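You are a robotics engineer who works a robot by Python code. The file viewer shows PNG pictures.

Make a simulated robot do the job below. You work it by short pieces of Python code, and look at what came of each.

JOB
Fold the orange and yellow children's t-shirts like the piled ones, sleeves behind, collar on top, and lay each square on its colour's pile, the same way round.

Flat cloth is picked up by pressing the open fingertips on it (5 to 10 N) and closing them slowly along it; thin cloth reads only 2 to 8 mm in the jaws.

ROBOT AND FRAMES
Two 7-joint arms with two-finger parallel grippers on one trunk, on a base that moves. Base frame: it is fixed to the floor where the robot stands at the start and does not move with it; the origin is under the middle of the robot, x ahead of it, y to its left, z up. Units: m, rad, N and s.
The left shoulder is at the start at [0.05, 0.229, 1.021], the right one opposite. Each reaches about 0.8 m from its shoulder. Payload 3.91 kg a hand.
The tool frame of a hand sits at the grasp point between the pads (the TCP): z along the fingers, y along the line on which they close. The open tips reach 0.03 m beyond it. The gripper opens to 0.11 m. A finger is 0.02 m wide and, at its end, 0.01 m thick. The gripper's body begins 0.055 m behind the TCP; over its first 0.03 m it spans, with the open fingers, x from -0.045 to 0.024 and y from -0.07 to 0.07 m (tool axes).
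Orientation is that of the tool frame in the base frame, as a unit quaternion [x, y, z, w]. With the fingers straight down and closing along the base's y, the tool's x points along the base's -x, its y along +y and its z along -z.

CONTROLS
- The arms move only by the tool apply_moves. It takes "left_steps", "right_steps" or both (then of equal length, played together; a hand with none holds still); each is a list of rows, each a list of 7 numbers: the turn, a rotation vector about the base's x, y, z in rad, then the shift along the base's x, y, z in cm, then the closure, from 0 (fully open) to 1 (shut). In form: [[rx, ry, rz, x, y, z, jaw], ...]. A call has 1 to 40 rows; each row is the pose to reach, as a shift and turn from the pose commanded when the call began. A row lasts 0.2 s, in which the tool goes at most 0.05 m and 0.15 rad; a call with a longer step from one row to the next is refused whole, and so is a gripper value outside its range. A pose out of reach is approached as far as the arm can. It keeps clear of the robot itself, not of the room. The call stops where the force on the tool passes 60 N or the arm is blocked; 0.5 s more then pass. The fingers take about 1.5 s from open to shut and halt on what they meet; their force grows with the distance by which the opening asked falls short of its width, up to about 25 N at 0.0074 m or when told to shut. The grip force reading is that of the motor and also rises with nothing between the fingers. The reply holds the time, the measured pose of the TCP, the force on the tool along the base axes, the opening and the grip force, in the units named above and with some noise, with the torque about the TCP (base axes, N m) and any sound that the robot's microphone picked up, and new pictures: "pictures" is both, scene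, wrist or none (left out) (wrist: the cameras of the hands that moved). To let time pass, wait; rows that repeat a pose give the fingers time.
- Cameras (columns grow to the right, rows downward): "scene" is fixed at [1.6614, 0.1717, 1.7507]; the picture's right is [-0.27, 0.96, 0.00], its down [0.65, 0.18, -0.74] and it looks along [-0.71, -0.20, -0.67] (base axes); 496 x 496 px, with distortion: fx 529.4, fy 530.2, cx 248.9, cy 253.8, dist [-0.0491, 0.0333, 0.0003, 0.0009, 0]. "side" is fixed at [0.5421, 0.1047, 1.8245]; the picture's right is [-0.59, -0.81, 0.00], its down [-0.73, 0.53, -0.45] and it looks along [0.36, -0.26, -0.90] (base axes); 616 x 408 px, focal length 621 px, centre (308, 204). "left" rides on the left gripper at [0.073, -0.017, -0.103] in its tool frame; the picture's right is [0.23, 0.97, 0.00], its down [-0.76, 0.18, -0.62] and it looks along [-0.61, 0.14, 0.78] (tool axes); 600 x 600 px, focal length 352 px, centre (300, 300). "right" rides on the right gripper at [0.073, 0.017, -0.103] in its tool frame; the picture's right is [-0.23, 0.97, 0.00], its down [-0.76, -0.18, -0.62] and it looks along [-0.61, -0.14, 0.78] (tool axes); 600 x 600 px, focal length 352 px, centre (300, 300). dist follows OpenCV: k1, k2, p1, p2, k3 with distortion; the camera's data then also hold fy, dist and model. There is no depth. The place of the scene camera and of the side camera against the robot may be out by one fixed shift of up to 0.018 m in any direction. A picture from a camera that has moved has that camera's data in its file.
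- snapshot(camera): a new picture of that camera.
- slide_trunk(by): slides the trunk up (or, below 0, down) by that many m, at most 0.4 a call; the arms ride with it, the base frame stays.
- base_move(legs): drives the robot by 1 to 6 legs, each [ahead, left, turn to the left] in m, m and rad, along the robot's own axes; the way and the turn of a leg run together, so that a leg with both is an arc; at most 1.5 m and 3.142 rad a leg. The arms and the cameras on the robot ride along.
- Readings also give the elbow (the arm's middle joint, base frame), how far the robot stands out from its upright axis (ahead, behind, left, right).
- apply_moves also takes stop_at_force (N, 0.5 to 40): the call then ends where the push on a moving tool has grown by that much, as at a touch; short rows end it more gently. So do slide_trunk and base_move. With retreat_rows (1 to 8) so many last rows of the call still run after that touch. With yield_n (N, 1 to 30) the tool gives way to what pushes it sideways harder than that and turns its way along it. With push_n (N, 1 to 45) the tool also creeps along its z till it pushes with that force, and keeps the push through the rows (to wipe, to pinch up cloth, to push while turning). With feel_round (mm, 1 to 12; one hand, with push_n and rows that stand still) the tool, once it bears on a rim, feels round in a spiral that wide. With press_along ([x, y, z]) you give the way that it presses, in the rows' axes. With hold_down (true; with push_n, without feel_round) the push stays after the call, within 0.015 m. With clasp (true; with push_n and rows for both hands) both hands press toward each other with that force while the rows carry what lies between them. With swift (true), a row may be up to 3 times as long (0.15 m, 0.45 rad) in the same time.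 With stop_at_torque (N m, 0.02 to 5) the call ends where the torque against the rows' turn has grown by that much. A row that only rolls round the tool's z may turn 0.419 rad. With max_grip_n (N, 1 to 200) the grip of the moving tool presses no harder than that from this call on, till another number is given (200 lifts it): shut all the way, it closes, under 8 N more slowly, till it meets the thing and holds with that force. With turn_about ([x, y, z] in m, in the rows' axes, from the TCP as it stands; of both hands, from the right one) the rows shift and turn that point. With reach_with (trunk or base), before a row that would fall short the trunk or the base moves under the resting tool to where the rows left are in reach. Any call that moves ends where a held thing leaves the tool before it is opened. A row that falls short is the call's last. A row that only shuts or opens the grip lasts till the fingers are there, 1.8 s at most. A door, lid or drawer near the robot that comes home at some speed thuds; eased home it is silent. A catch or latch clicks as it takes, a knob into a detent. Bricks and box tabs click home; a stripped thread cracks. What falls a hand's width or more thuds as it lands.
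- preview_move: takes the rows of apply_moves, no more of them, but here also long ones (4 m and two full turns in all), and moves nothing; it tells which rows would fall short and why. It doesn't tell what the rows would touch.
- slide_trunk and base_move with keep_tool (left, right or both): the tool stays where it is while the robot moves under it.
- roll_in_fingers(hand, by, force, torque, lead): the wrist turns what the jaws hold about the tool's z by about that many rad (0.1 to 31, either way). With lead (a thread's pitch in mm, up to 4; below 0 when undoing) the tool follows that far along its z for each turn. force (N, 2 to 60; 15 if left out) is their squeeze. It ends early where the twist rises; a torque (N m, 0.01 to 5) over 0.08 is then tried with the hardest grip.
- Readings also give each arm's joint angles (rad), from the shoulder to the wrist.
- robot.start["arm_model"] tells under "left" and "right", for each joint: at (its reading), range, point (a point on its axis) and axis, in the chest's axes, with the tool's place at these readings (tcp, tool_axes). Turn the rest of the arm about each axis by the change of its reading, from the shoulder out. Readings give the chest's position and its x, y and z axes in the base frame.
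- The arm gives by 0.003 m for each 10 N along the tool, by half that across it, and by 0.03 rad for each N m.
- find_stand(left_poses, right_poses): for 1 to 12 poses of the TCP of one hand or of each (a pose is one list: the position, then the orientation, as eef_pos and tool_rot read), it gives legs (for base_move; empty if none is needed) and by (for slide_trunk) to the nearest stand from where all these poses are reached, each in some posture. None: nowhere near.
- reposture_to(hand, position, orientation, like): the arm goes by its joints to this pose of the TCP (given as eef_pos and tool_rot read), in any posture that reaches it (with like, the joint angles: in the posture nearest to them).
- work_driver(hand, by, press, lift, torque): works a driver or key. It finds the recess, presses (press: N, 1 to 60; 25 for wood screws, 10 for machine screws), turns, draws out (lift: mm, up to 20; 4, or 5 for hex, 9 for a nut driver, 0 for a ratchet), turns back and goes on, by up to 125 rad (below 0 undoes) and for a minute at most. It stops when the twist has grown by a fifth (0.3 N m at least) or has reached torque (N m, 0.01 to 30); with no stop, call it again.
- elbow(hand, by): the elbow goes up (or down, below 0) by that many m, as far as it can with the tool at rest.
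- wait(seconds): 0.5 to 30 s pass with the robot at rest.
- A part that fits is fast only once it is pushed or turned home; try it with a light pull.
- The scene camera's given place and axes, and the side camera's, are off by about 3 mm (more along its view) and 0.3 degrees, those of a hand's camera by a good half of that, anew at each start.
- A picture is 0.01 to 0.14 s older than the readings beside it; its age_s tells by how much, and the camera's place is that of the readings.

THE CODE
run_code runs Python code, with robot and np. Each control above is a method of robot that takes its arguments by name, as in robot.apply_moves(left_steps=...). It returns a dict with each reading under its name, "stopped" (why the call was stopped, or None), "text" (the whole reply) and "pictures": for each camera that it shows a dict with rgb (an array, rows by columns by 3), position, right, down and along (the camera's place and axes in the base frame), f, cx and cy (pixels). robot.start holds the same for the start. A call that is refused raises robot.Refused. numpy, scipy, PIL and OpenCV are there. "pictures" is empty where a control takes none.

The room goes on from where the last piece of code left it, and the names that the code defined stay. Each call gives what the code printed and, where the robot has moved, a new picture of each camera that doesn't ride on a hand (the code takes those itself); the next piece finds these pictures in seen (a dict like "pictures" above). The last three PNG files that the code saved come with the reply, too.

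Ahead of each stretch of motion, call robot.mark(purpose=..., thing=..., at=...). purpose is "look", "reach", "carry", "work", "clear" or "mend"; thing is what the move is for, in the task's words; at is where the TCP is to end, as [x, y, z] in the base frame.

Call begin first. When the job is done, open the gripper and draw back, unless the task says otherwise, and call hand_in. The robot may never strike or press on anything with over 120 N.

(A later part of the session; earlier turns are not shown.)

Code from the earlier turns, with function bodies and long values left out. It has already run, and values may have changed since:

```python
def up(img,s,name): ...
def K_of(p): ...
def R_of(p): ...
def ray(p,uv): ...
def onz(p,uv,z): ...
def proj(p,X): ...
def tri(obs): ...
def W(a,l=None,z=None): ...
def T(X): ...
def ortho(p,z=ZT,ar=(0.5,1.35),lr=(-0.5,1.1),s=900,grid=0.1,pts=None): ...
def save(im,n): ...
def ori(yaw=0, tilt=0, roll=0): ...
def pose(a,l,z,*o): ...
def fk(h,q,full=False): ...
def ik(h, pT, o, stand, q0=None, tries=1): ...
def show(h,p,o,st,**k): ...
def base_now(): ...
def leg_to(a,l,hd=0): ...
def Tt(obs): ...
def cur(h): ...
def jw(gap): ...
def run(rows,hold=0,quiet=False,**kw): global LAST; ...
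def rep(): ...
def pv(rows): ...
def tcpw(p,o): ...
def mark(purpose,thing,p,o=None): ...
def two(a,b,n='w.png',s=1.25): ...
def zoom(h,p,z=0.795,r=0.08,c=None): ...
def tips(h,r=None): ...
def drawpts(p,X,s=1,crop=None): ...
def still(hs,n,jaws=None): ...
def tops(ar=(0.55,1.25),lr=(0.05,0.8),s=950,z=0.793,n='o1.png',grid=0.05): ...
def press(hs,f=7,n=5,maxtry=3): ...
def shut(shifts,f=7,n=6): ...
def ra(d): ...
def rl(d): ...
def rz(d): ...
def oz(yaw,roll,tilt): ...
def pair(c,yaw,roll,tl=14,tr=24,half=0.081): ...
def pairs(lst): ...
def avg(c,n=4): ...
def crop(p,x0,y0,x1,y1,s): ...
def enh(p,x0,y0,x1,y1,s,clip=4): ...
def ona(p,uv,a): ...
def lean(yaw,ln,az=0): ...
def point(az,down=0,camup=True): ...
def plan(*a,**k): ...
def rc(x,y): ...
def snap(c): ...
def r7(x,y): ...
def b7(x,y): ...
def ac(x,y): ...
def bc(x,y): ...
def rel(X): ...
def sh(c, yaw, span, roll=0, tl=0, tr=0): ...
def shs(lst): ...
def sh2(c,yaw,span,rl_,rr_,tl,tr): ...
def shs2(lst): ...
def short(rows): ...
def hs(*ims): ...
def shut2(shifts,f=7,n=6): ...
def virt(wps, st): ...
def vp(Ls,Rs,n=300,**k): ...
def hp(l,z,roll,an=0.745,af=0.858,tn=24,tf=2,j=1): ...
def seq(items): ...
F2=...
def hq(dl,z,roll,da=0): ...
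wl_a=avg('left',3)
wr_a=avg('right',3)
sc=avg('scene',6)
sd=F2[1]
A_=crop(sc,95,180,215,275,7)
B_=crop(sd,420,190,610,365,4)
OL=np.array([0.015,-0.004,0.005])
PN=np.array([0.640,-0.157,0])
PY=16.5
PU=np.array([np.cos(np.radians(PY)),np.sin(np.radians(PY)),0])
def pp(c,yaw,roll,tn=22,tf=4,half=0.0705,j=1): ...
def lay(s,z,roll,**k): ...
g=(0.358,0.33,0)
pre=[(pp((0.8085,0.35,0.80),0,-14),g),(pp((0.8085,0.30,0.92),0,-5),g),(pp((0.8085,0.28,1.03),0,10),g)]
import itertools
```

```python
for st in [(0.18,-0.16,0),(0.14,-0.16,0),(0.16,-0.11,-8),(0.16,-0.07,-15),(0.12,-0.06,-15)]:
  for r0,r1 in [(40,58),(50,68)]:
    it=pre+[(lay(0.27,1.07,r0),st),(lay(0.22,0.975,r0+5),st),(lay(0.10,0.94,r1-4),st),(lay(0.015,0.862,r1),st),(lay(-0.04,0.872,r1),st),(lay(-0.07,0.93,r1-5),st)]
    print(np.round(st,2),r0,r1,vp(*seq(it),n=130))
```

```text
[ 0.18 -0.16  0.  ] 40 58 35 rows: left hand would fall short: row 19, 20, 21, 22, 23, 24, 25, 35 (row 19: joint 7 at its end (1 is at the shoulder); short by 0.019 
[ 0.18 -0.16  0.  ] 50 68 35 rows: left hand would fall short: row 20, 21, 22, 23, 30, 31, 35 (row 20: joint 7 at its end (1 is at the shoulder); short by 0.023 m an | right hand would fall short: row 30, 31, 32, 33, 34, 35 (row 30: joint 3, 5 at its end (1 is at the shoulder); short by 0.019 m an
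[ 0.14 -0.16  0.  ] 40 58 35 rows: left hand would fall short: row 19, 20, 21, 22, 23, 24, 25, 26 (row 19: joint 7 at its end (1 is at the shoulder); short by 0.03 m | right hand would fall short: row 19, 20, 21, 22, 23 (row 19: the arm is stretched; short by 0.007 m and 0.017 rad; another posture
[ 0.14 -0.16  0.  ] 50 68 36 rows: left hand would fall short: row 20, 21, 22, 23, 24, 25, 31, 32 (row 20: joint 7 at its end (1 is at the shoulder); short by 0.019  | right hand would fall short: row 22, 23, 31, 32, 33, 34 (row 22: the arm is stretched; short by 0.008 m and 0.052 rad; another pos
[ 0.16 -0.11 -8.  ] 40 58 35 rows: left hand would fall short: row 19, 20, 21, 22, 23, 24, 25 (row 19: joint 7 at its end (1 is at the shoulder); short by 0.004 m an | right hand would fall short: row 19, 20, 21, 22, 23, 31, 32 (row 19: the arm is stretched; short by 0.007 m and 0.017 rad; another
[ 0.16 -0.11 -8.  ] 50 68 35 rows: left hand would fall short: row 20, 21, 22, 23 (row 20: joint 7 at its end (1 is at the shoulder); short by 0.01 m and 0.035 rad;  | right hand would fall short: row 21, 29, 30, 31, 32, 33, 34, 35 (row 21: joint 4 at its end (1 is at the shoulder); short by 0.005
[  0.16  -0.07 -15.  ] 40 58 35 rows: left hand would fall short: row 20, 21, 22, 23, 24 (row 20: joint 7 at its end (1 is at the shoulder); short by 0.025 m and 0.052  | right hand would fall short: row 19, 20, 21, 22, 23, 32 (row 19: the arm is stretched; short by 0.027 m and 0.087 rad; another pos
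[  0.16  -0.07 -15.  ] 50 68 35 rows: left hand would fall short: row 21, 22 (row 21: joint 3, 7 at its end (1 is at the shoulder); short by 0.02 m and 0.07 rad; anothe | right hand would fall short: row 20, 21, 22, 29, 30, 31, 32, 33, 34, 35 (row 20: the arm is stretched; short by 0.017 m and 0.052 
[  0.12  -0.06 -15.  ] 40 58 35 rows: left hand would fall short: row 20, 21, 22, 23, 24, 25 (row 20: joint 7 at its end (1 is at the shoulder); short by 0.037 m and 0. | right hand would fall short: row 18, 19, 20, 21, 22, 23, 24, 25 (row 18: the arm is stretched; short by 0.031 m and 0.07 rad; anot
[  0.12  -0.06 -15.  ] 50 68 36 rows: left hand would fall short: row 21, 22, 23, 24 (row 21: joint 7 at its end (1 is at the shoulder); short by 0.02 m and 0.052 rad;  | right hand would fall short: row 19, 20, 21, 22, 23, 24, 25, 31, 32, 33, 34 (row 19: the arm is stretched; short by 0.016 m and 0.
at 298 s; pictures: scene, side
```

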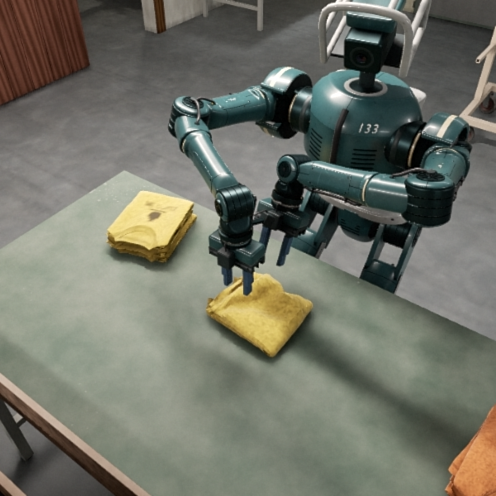

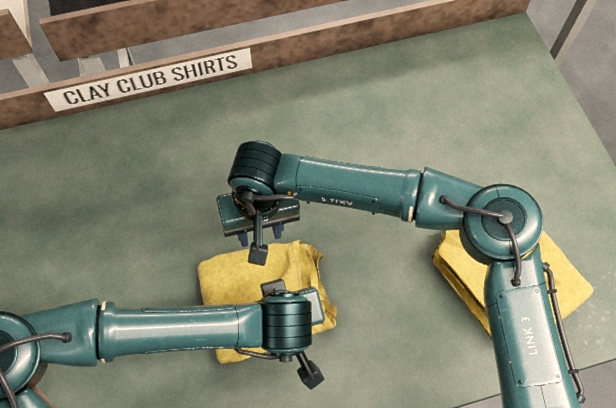

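```python
import re
def brief(t):
    return ' | '.join(re.sub(r' hand would fall short: ',':',x)[:95] for x in t.split(' | '))
for tn,tf in [(22,-4),(16,-8)]:
 k=dict(tn=tn,tf=tf)
 pre=[(pp((0.8085,0.35,0.80),0,-14,**k),g),(pp((0.8085,0.30,0.92),0,-5,**k),g),(pp((0.8085,0.28,1.03),0,10,**k),g)]
 for st in [(0.19,-0.16,0),(0.20,-0.13,-6),(0.20,-0.10,-12),(0.20,-0.05,-15),(0.20,-0.02,-22)]:
  for r0,r1 in [(60,58)]:
    it=pre+[(lay(0.27,1.07,r0,**k),st),(lay(0.22,0.975,r0,**k),st),(lay(0.10,0.94,r1,**k),st),(lay(0.015,0.862,r1,**k),st),(lay(-0.04,0.875,r1,**k),st),(lay(-0.05,0.93,r1,**k),st)]
    print(tn,tf,np.round(st,2),r0,r1,brief(vp(*seq(it),n=130)))
```

```text
22 -4 [ 0.19 -0.16  0.  ] 60 58 35 rows: left:row 35 (row 35: joint 4 at its end (1 is at the shoulder); short by 0.013 m and 0 | right:row 31, 32, 33, 35 (row 31: joint 5 at its end (1 is at the shoulder); short by 0.025 m a
22 -4 [ 0.2  -0.13 -6.  ] 60 58 34 rows: left:row 33, 34 (row 33: joint 4 at its end (1 is at the shoulder); short by 0.011 m a | right:row 30, 31, 32 (row 30: joint 5 at its end (1 is at the shoulder); short by 0.017 m and 0
22 -4 [  0.2  -0.1 -12. ] 60 58 34 rows: left:row 34 (row 34: joint 4 at its end (1 is at the shoulder); short by 0.007 m and 0
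22 -4 [  0.2   -0.05 -15.  ] 60 58 34 rows: every row is in reach
22 -4 [ 2.0e-01 -2.0e-02 -2.2e+01] 60 58 34 rows: every row is in reach
16 -8 [ 0.19 -0.16  0.  ] 60 58 35 rows: right:row 31, 32, 33, 35 (row 31: joint 5 at its end (1 is at the shoulder); short by 
16 -8 [ 0.2  -0.13 -6.  ] 60 58 34 rows: every row is in reach
16 -8 [  0.2  -0.1 -12. ] 60 58 34 rows: every row is in reach
16 -8 [  0.2   -0.05 -15.  ] 60 58 34 rows: every row is in reach
16 -8 [ 2.0e-01 -2.0e-02 -2.2e+01] 60 58 34 rows: every row is in reach
at 298 s; pictures: scene, side
```

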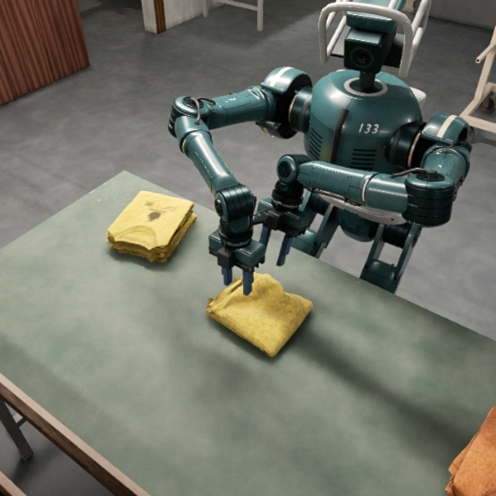

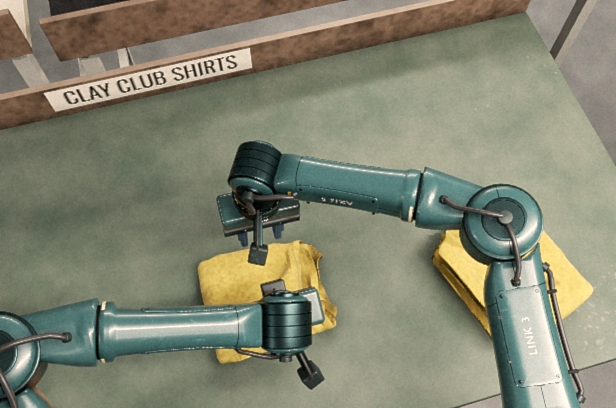

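```python
K=dict(tn=14,tf=-7)
mark('reach','yellow t-shirt',(0.879,0.35,0.787),oz(0,-14,-7))
LAST=robot.base_move(legs=[leg_to(0.372,0.345,0)]);rep()
j=jw(0.042)
A1=pp((0.8085,0.357,0.86),0,-14,j=j,**K);A2=pp((0.8085,0.352,0.825),0,-14,j=j,**K)
rows=plan(left=[A1[0],A2[0]],right=[A1[1],A2[1]],v=0.03);r=pv(rows)
if 'short' not in r['text']:
    run(rows)
    wl=snap('left');wr=snap('right');two(wl,wr)
    save(hs(zoom('left',wl,0.795,0.06),zoom('right',wr,0.79,0.06)),'c.png')
```

```text
t 300.1 stopped: None base [ 0.368  0.345 -0.362] cz 1.0967
  left tip [0.7765 0.3336 0.9153] F [-1.8 -1.1  0.2] gap 0.0416 gf 0.1 q [ 1.85  0.24 -1.75  2.   -1.77  1.44 -1.35]
  right tip [0.8854 0.3337 0.9103] F [-0.4 -0.3 -0.2] gap 0.042 gf 0.0 q [ 1.79  0.2  -1.79  1.32 -1.33  1.41 -2.06]
rows 6 preview: every row is in reach
t 302.3 stopped: None base [ 0.368  0.345 -0.362] cz 1.0967
  left tip [0.7523 0.3482 0.8303] F [-1.5 -1.   0. ] gap 0.0416 gf 0.1 q [ 1.61  0.46 -1.82  2.12 -1.96  1.15 -1.35]
  right tip [0.8799 0.3528 0.8256] F [-0.3 -0.2 -0.2] gap 0.042 gf 0.0 q [ 1.62 -0.14 -1.92  0.87 -1.34  1.6  -2.16]
  > left joints allow a turn about the tool's z of: [1.745, -5.061]
  > right joints allow a turn about the tool's z of: [5.236, -0.698]
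at 302 s; pictures: scene, side, w.png, c.png
```

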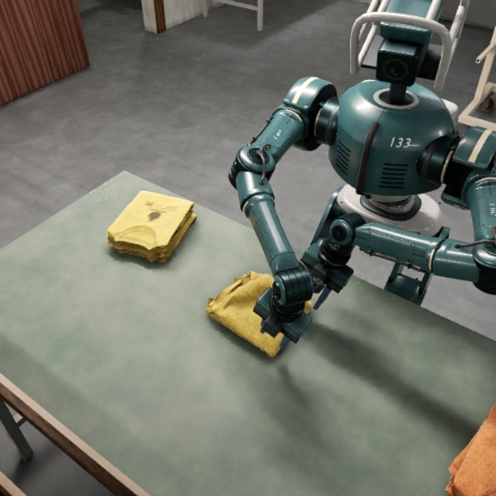

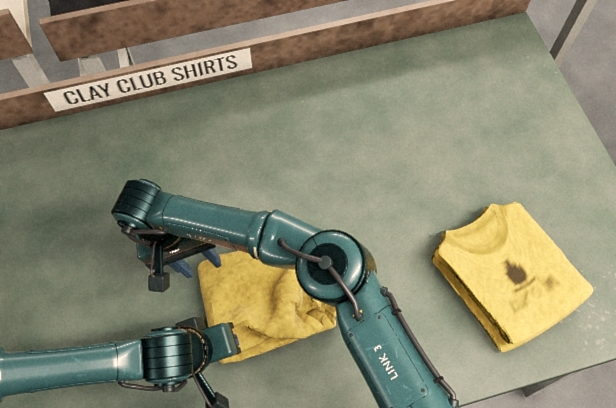

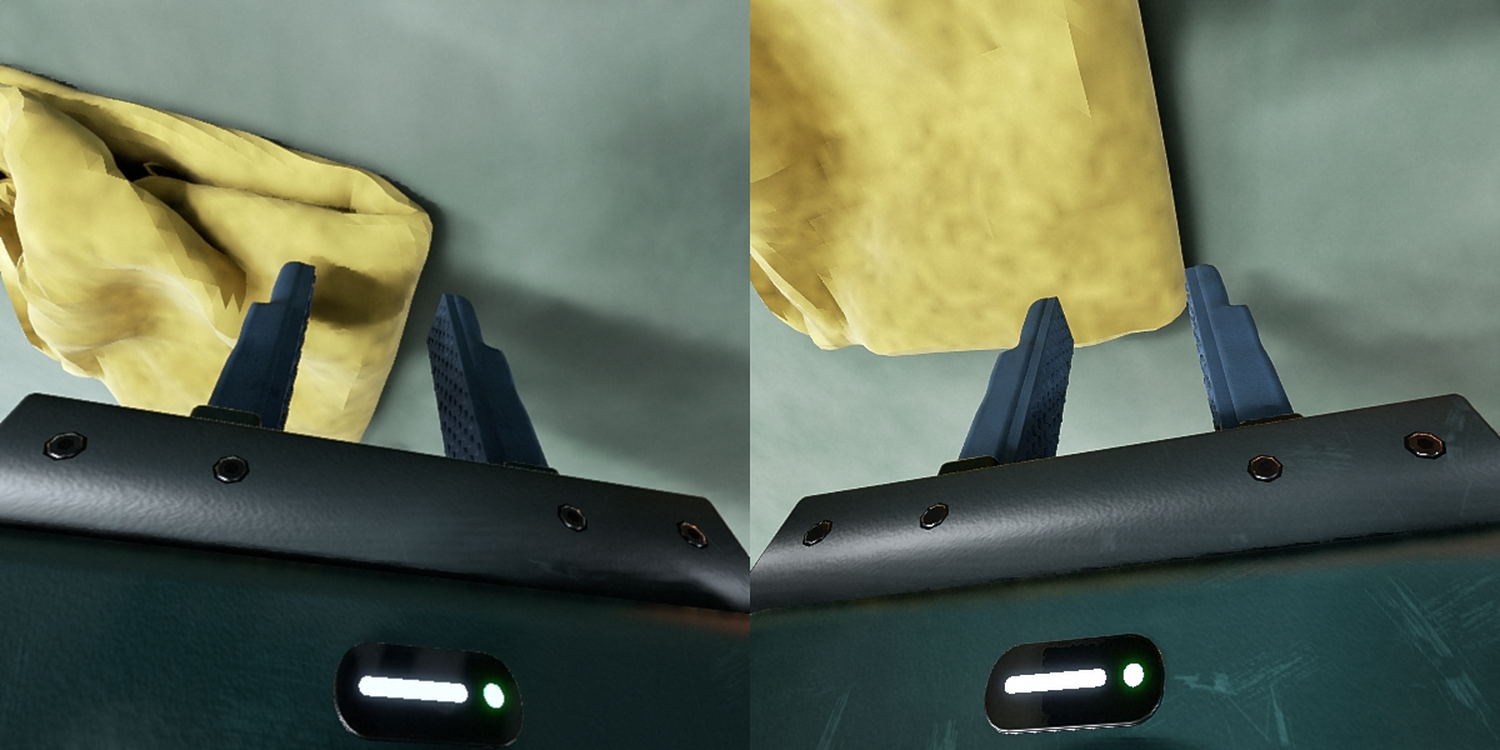

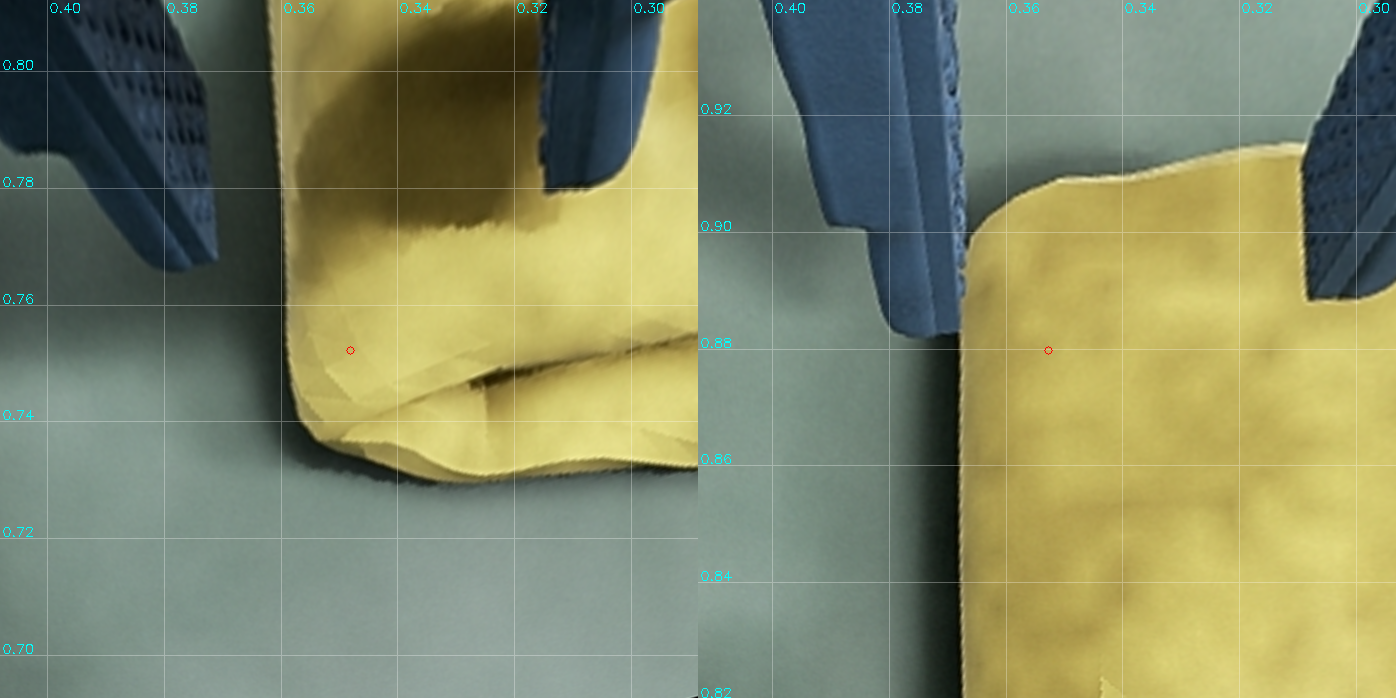

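```python
oN=oz(0,-14,14);oF=oz(0,-14,-7)
rows=plan(left=[((0.758,0.344,0.797),oN,None)],right=[((0.879,0.353,0.791),oF,None)],v=0.014);r=pv(rows)
if 'short' not in r['text']:
    run(rows,quiet=True)
    print(press(['left','right'],6));rep()
    shut({'left':(0,-0.011,0),'right':(0,-0.011,0)},6)
    wl=snap('left');wr=snap('right');two(wl,wr)
```

```text
rows 4 preview: every row is in reach
True
t 304.8 stopped: None base [ 0.368  0.345 -0.362] cz 1.097
  left tip [0.7583 0.3439 0.7926] F [-1.1  0.4  6.8] gap 0.0416 gf 0.1 q [ 1.53  0.43 -1.86  2.05 -2.04  1.11 -1.36]
  right tip [0.8784 0.3528 0.7849] F [-3.4 -2.   7.5] gap 0.0414 gf 0.0 q [ 1.54 -0.16 -1.95  0.82 -1.37  1.54 -2.17]
  > left_mean force: [-1.44, 0.33, 2.91]
  > right_mean force: [-1.0, -0.22, 1.84]
  > left joints allow a turn about the tool's z of: [2.094, -5.236]
  > right joints allow a turn about the tool's z of: [5.236, -0.698]
t 307.0 stopped: None base [ 0.368  0.345 -0.362] cz 1.0967
  left tip [0.7592 0.3331 0.7917] F [-0.6  0.7  6.3] gap 0.0082 gf 21.6 q [ 1.52  0.39 -1.86  2.03 -2.05  1.12 -1.33]
  right tip [0.8791 0.342  0.7838] F [-0.3  1.3  6.4] gap 0.0076 gf 20.1 q [ 1.54 -0.12 -1.96  0.87 -1.38  1.53 -2.16]
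  > left_mean force: [-0.37, 0.95, 6.27]
  > right_mean force: [0.29, 1.15, 6.51]
  > left joints allow a turn about the tool's z of: [2.269, -5.236]
  > right joints allow a turn about the tool's z of: [5.236, -0.698]
at 308 s; pictures: scene, side, w.png
```

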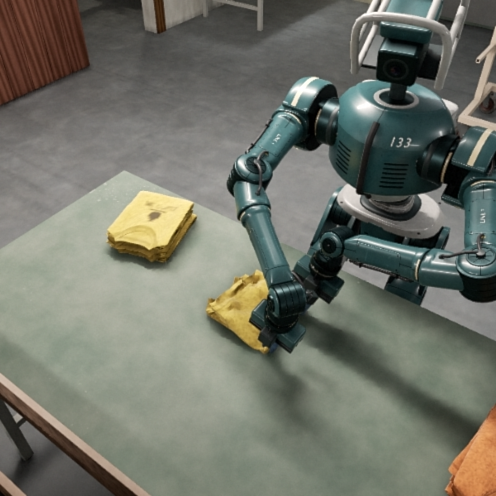

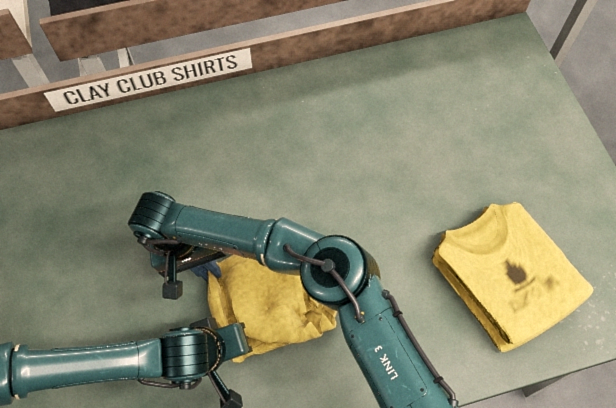

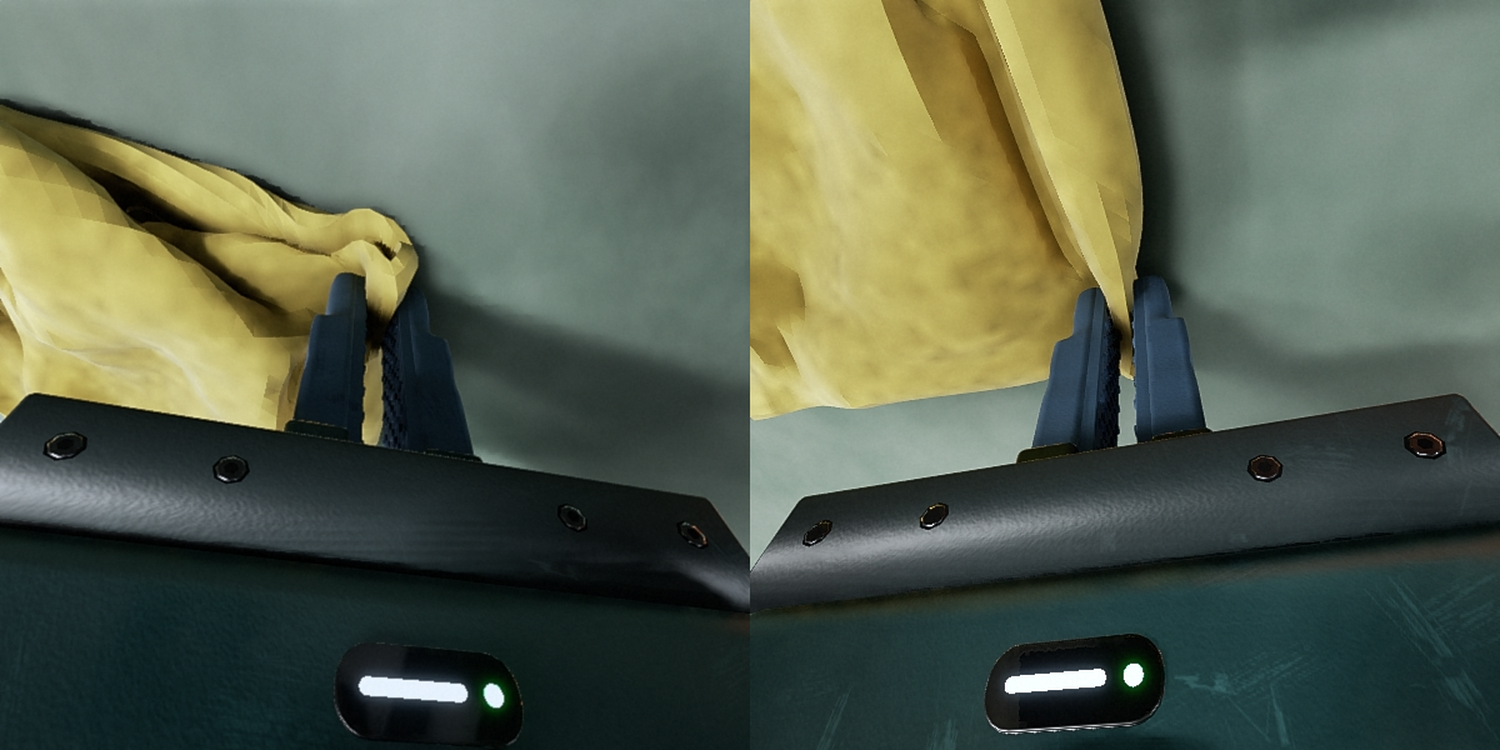

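```python
K=dict(tn=14,tf=-7,half=0.0675)
g=tuple(base_now());ST=(0.20,-0.06,-15)
it=[(pp((0.8115,0.337,0.802),0,-14,**K),g),(pp((0.8115,0.305,0.90),0,-8,**K),g),(pp((0.8115,0.29,1.0),0,4,**K),g),(pp((0.87,0.345,1.06),-22,32,**K),g),(lay(0.23,1.07,60,**K),ST)]
rest=[(lay(0.26,1.01,60,**K),ST),(lay(0.22,0.97,60,**K),ST),(lay(0.10,0.94,58,**K),ST),(lay(0.015,0.862,58,**K),ST),(lay(-0.04,0.875,58,**K),ST)]
print(vp(*seq(it+rest)))
rows=plan(*seq(it),v=0.03,w=0.1);r=pv(rows)
if 'short' not in r['text'] and len(rows['left_steps'])<=40:
    mark('carry','yellow t-shirt',lay(0.015,0.862,58,**K)[1][0],lay(0.015,0.862,58,**K)[1][1])
    run(rows)
    wl=snap('left');wr=snap('right');two(wl,wr)
    up(snap('scene')['rgb'],2,'c.png')
```

```text
29 rows: every row is in reach
rows 25 preview: every row is in reach
t 317.7 stopped: None base [ 0.368  0.345 -0.362] cz 1.0971
  left tip [0.995  0.5395 1.0722] F [-1.8 -3.2  1.3] gap 0.0071 gf 18.9 q [ 2.23  0.57 -2.15  1.82 -2.2   1.2  -2.89]
  right tip [1.0491 0.4246 1.0669] F [-1.8  1.2 -1.4] gap 0.0067 gf 18.8 q [ 1.86  0.21 -1.78  1.21 -1.71  0.55 -0.96]
  > left joints allow a turn about the tool's z of: [0.349, -6.283]
  > right joints allow a turn about the tool's z of: [4.712, -1.92]
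at 319 s; pictures: scene, side, w.png, c.png
```

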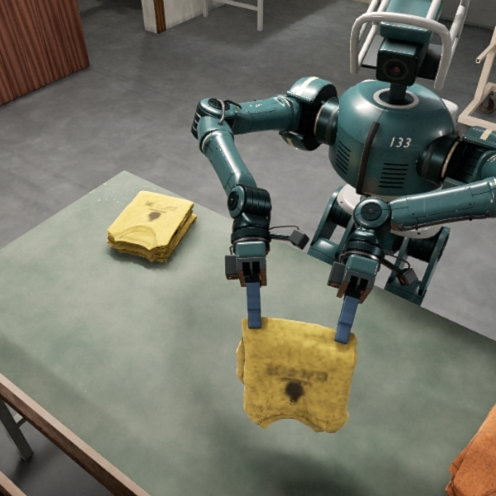

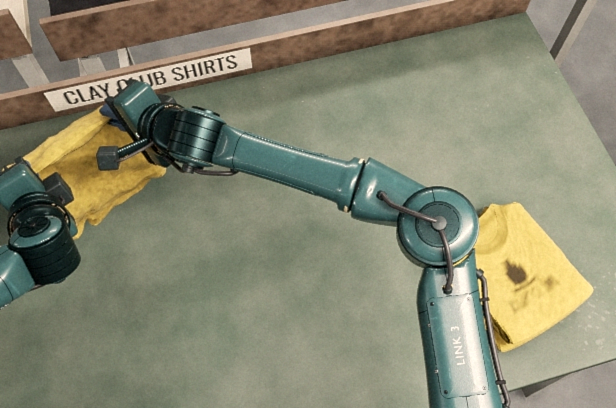

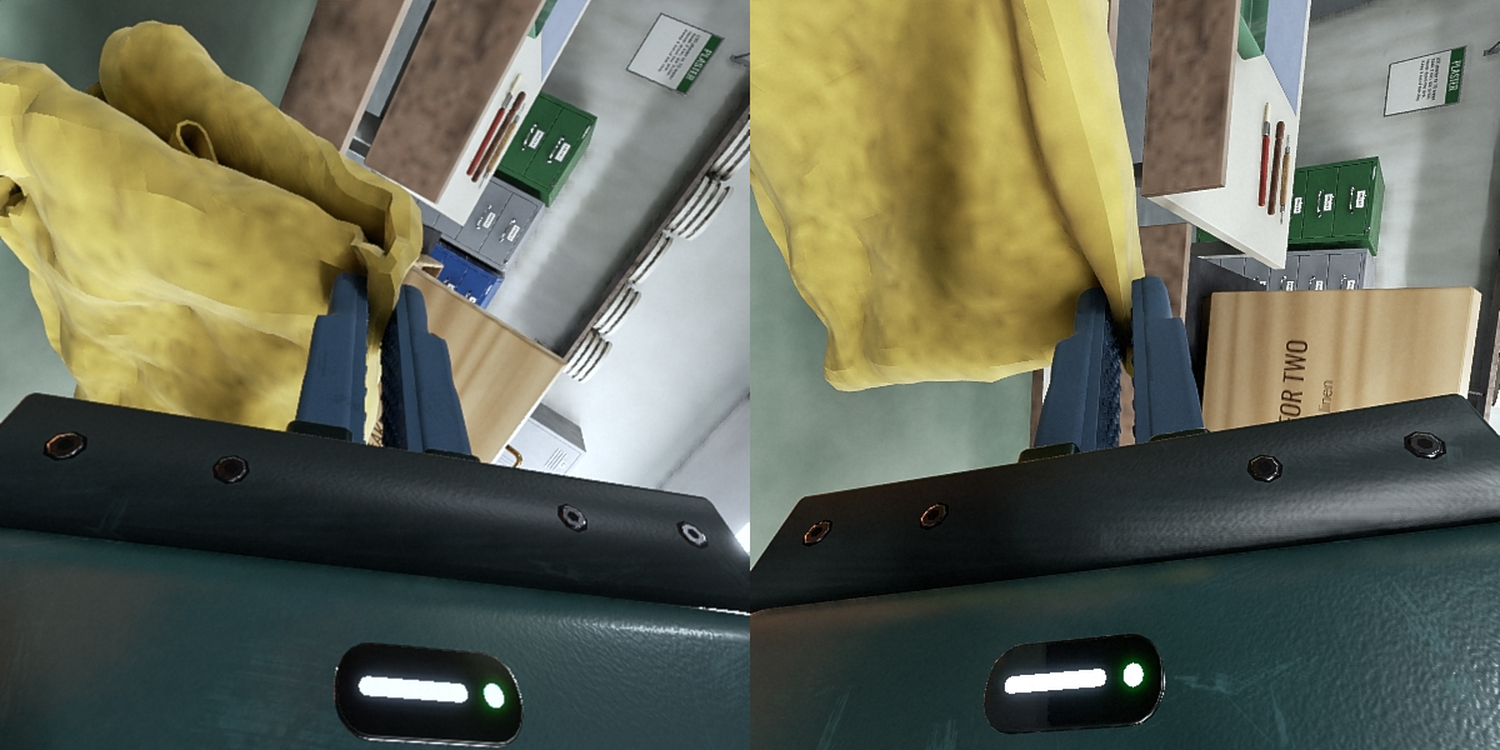

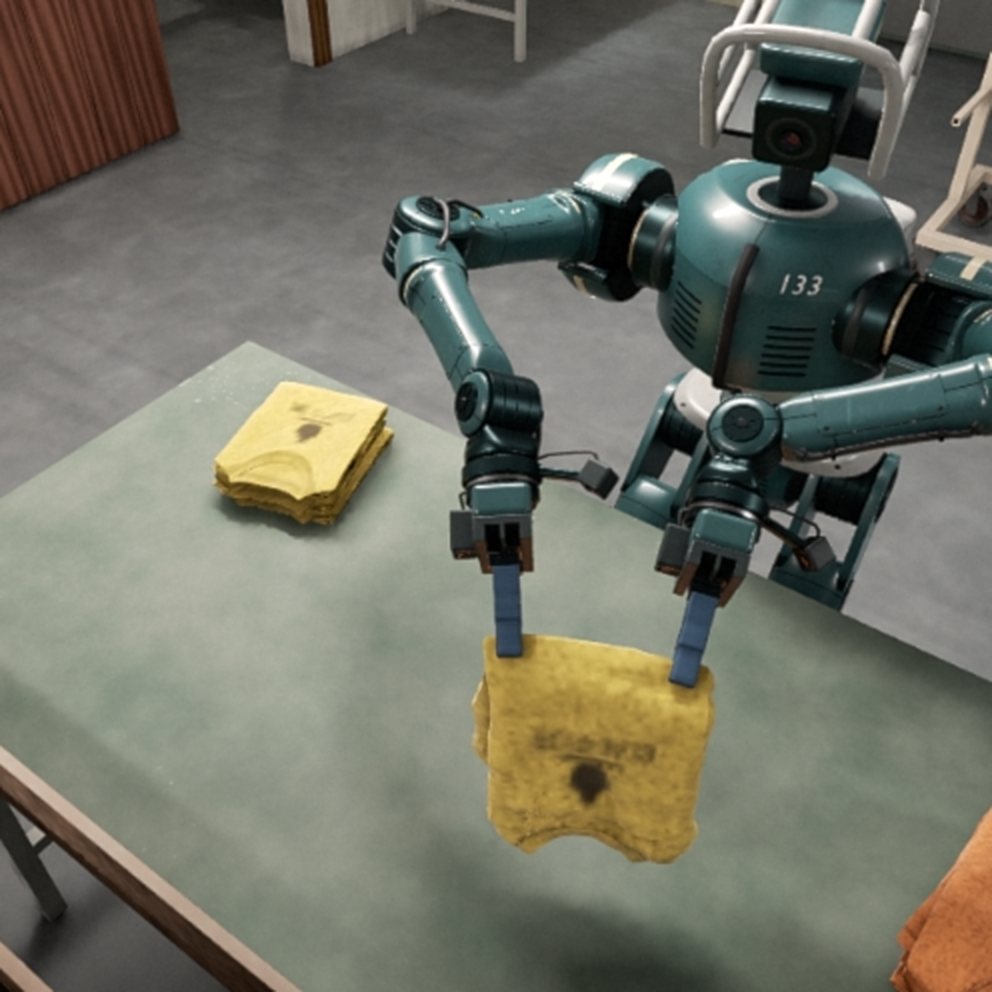

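```python
LAST=robot.base_move(legs=[leg_to(*ST)]);rep()
sc=avg('scene',3);sd=avg('side',3);wl=snap('left');wr=snap('right');two(wl,wr)
save(hs(crop(sc,60,100,260,300,4),crop(sd,400,60,616,360,2.67)),'c.png')
print(lay(0.23,1.07,60,**K)[0][0],lay(0.23,1.07,60,**K)[1][0])
```

```text
t 324.3 stopped: None base [  0.204  -0.07  -14.342] cz 1.0972
  left tip [ 0.8572 -0.0355  1.0725] F [-1.6 -2.2  1.2] gap 0.0071 gf 18.9 q [ 2.23  0.57 -2.15  1.82 -2.2   1.2  -2.88]
  right tip [ 0.8811 -0.1608  1.0677] F [-1.5  1.8 -1.4] gap 0.0067 gf 18.6 q [ 1.86  0.22 -1.78  1.22 -1.71  0.56 -0.96]
[ 0.8563575  -0.03095614  1.075     ] [ 0.87969957 -0.1563968   1.07      ]
at 325 s; pictures: scene, side, w.png, c.png
```

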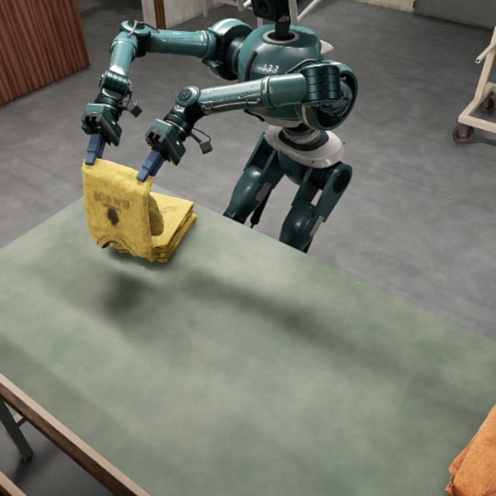

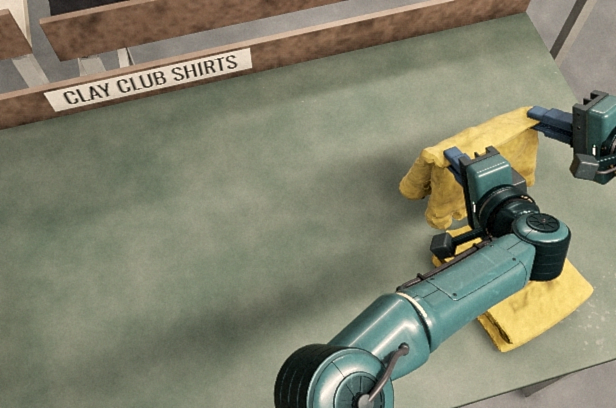

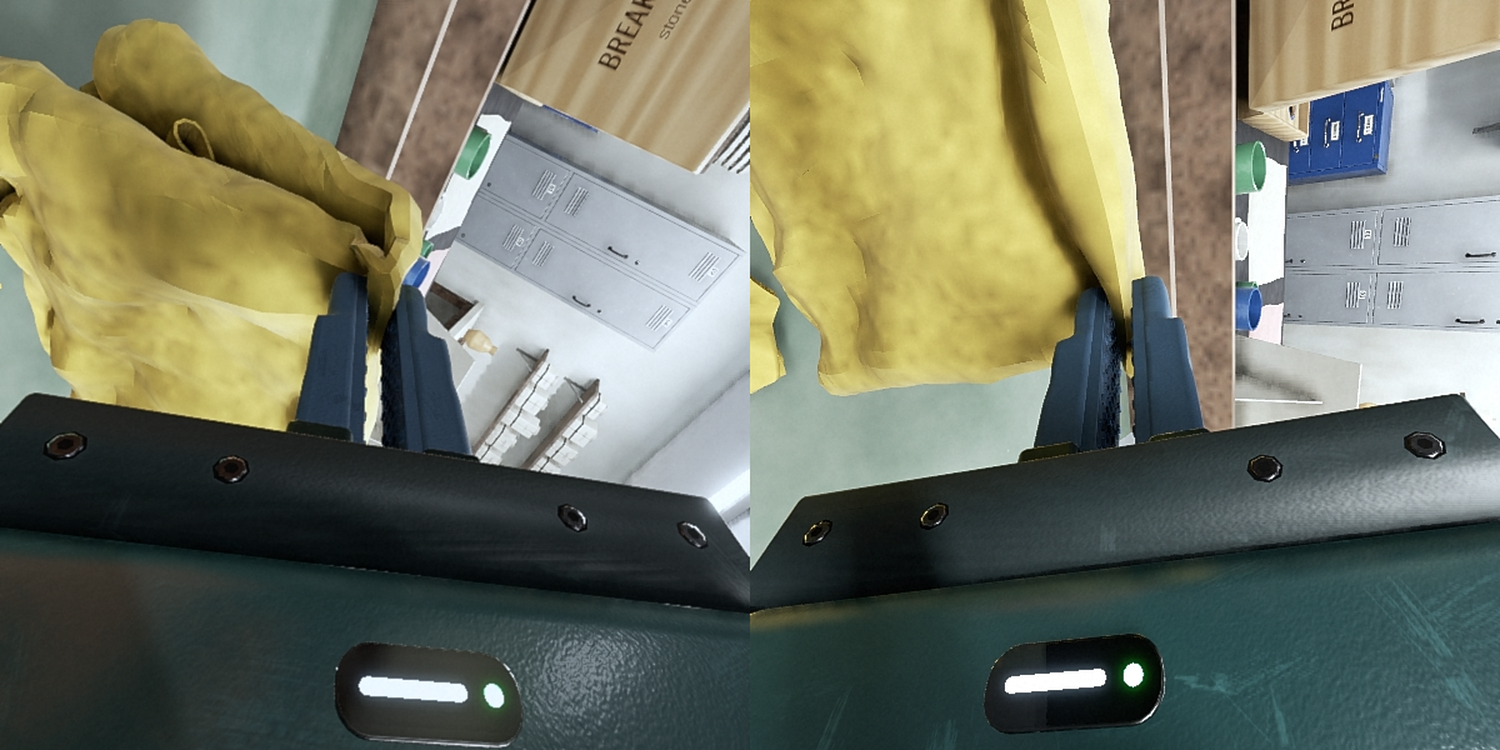

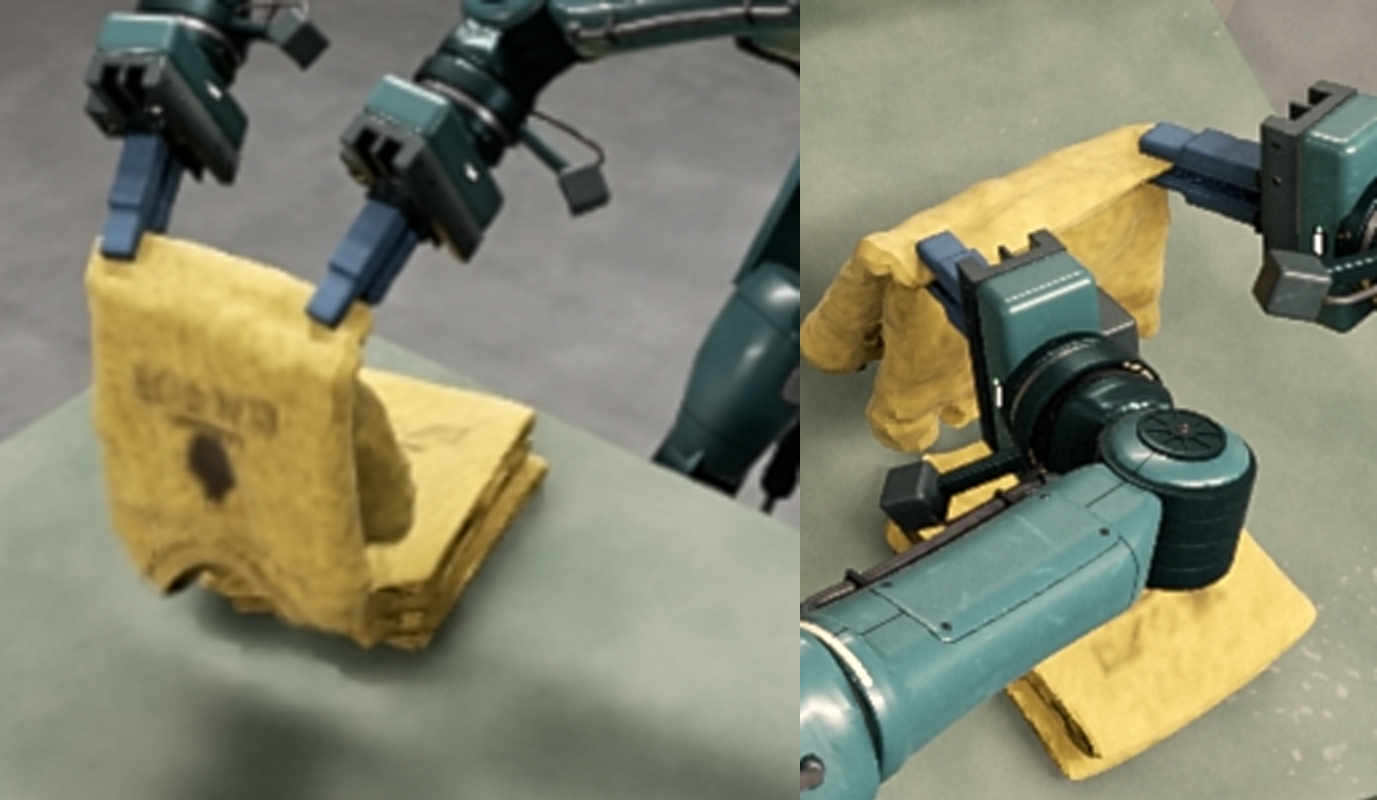

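```python
def s1(x,y): return (60+x/4,100+y/4)
def s2(x,y): return (400+(x-800)/2.67,60+y/2.67)
PV=np.array([-PU[1],PU[0],0])
def sv(p): p=np.array(p);d=p-PN;return np.round([d@PU,d@PV,p[2]],3)
for n,u,v in [('Rtip',(118,256),(1143,140)),('Ltip',(322,323),(923,252)),('chest L bottom',(365,642),(815,355)),('hem L bottom',(395,540),(900,447)),('nose L corner',(368,315),(865,245))]:
    X,e=Tt([(sc,s1(*u)),(sd,s2(*v))]);print(n,X,sv(X),np.round(e,1))
for h in ['left','right']:
    p,o=cur(h);y=T(o.apply([0,1,0]));y=y*np.sign(y[2]);print(h,'told upper tip',np.round(p+y*0.011,4),sv(p+y*0.011))
```

```text
Rtip [ 0.8815 -0.1591  1.0788] [ 0.231 -0.071  1.079] [[ 1.2  0.8]
 [ 1.5 -1.8]]
Ltip [ 0.8533 -0.0252  1.0701] [0.242 0.066 1.07 ] [[ 1.6  0.9]
 [ 2.  -2.2]]
chest L bottom [ 8.921e-01 -6.000e-04  8.787e-01] [0.286 0.078 0.879] [[-2.4 -1.1]
 [-2.6  2.6]]
hem L bottom [ 0.8188 -0.0337  0.8871] [0.206 0.067 0.887] [[ 0.5  0.3]
 [ 0.6 -0.7]]
nose L corner [0.8536 0.0116 1.091 ] [0.253 0.101 1.091] [[ 1.1  0.6]
 [ 1.3 -1.5]]
left told upper tip [ 0.8624 -0.034   1.082 ] [0.248 0.055 1.082]
right told upper tip [ 0.8864 -0.1592  1.0772] [ 0.236 -0.072  1.077]
at 325 s; pictures: none, as the robot has not moved
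```

```python
OL=np.array([0.009,-0.009,0.010]);ORr=np.array([0.005,0,0])
def lay2(s,z,roll,v=0.002,j=1,dyaw=0):
    a_,b_=pp(PN+s*PU+v*PV+[0,0,z],PY-90+dyaw,roll,j=j,**K)
    return a_,(b_[0]+ORr,b_[1],b_[2])
def LR(lst): return [x[0] for x in lst],[x[1] for x in lst]
path=[lay2(0.268,1.045,62),lay2(0.262,0.992,62),lay2(0.20,0.982,61),lay2(0.13,0.972,60),lay2(0.072,0.935,59),lay2(0.038,0.89,58)]
print(vp(*LR(path+[lay2(0.015,0.862,58),lay2(-0.04,0.875,58)])))
rows=plan(*LR(path),v=0.02);r=pv(rows)
if 'short' not in r['text']:
    run(rows)
    sc=avg('scene',3);sd=avg('side',3);wl=snap('left');wr=snap('right');two(wl,wr)
    save(hs(crop(sc,80,140,240,290,5.3),crop(sd,410,170,616,370,4)),'c.png')
    save(hs(ortho(sc,0.86,(0.55,0.92),(-0.31,0.05),2000,0.02),ortho(sd,0.86,(0.55,0.92),(-0.31,0.05),2000,0.02)),'o1.png')
```

```text
13 rows: every row is in reach
rows 20 preview: every row is in reach
t 329.3 stopped: None base [  0.204  -0.07  -14.342] cz 1.0971
  left tip [ 0.6662 -0.0891  0.8994] F [-1.4 -1.8  1.1] gap 0.0071 gf 18.9 q [ 1.88  0.24 -2.17  2.26 -2.43  1.71 -2.16]
  right tip [ 0.7003 -0.2082  0.8902] F [-1.2  1.4 -0.8] gap 0.0067 gf 18.5 q [ 1.49  0.7  -1.79  2.06 -2.72  0.72 -0.25]
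  > left joints allow a turn about the tool's z of: [1.222, -5.585]
  > right joints allow a turn about the tool's z of: [4.712, -3.142]
at 330 s; pictures: scene, side, w.png, c.png, o1.png
```

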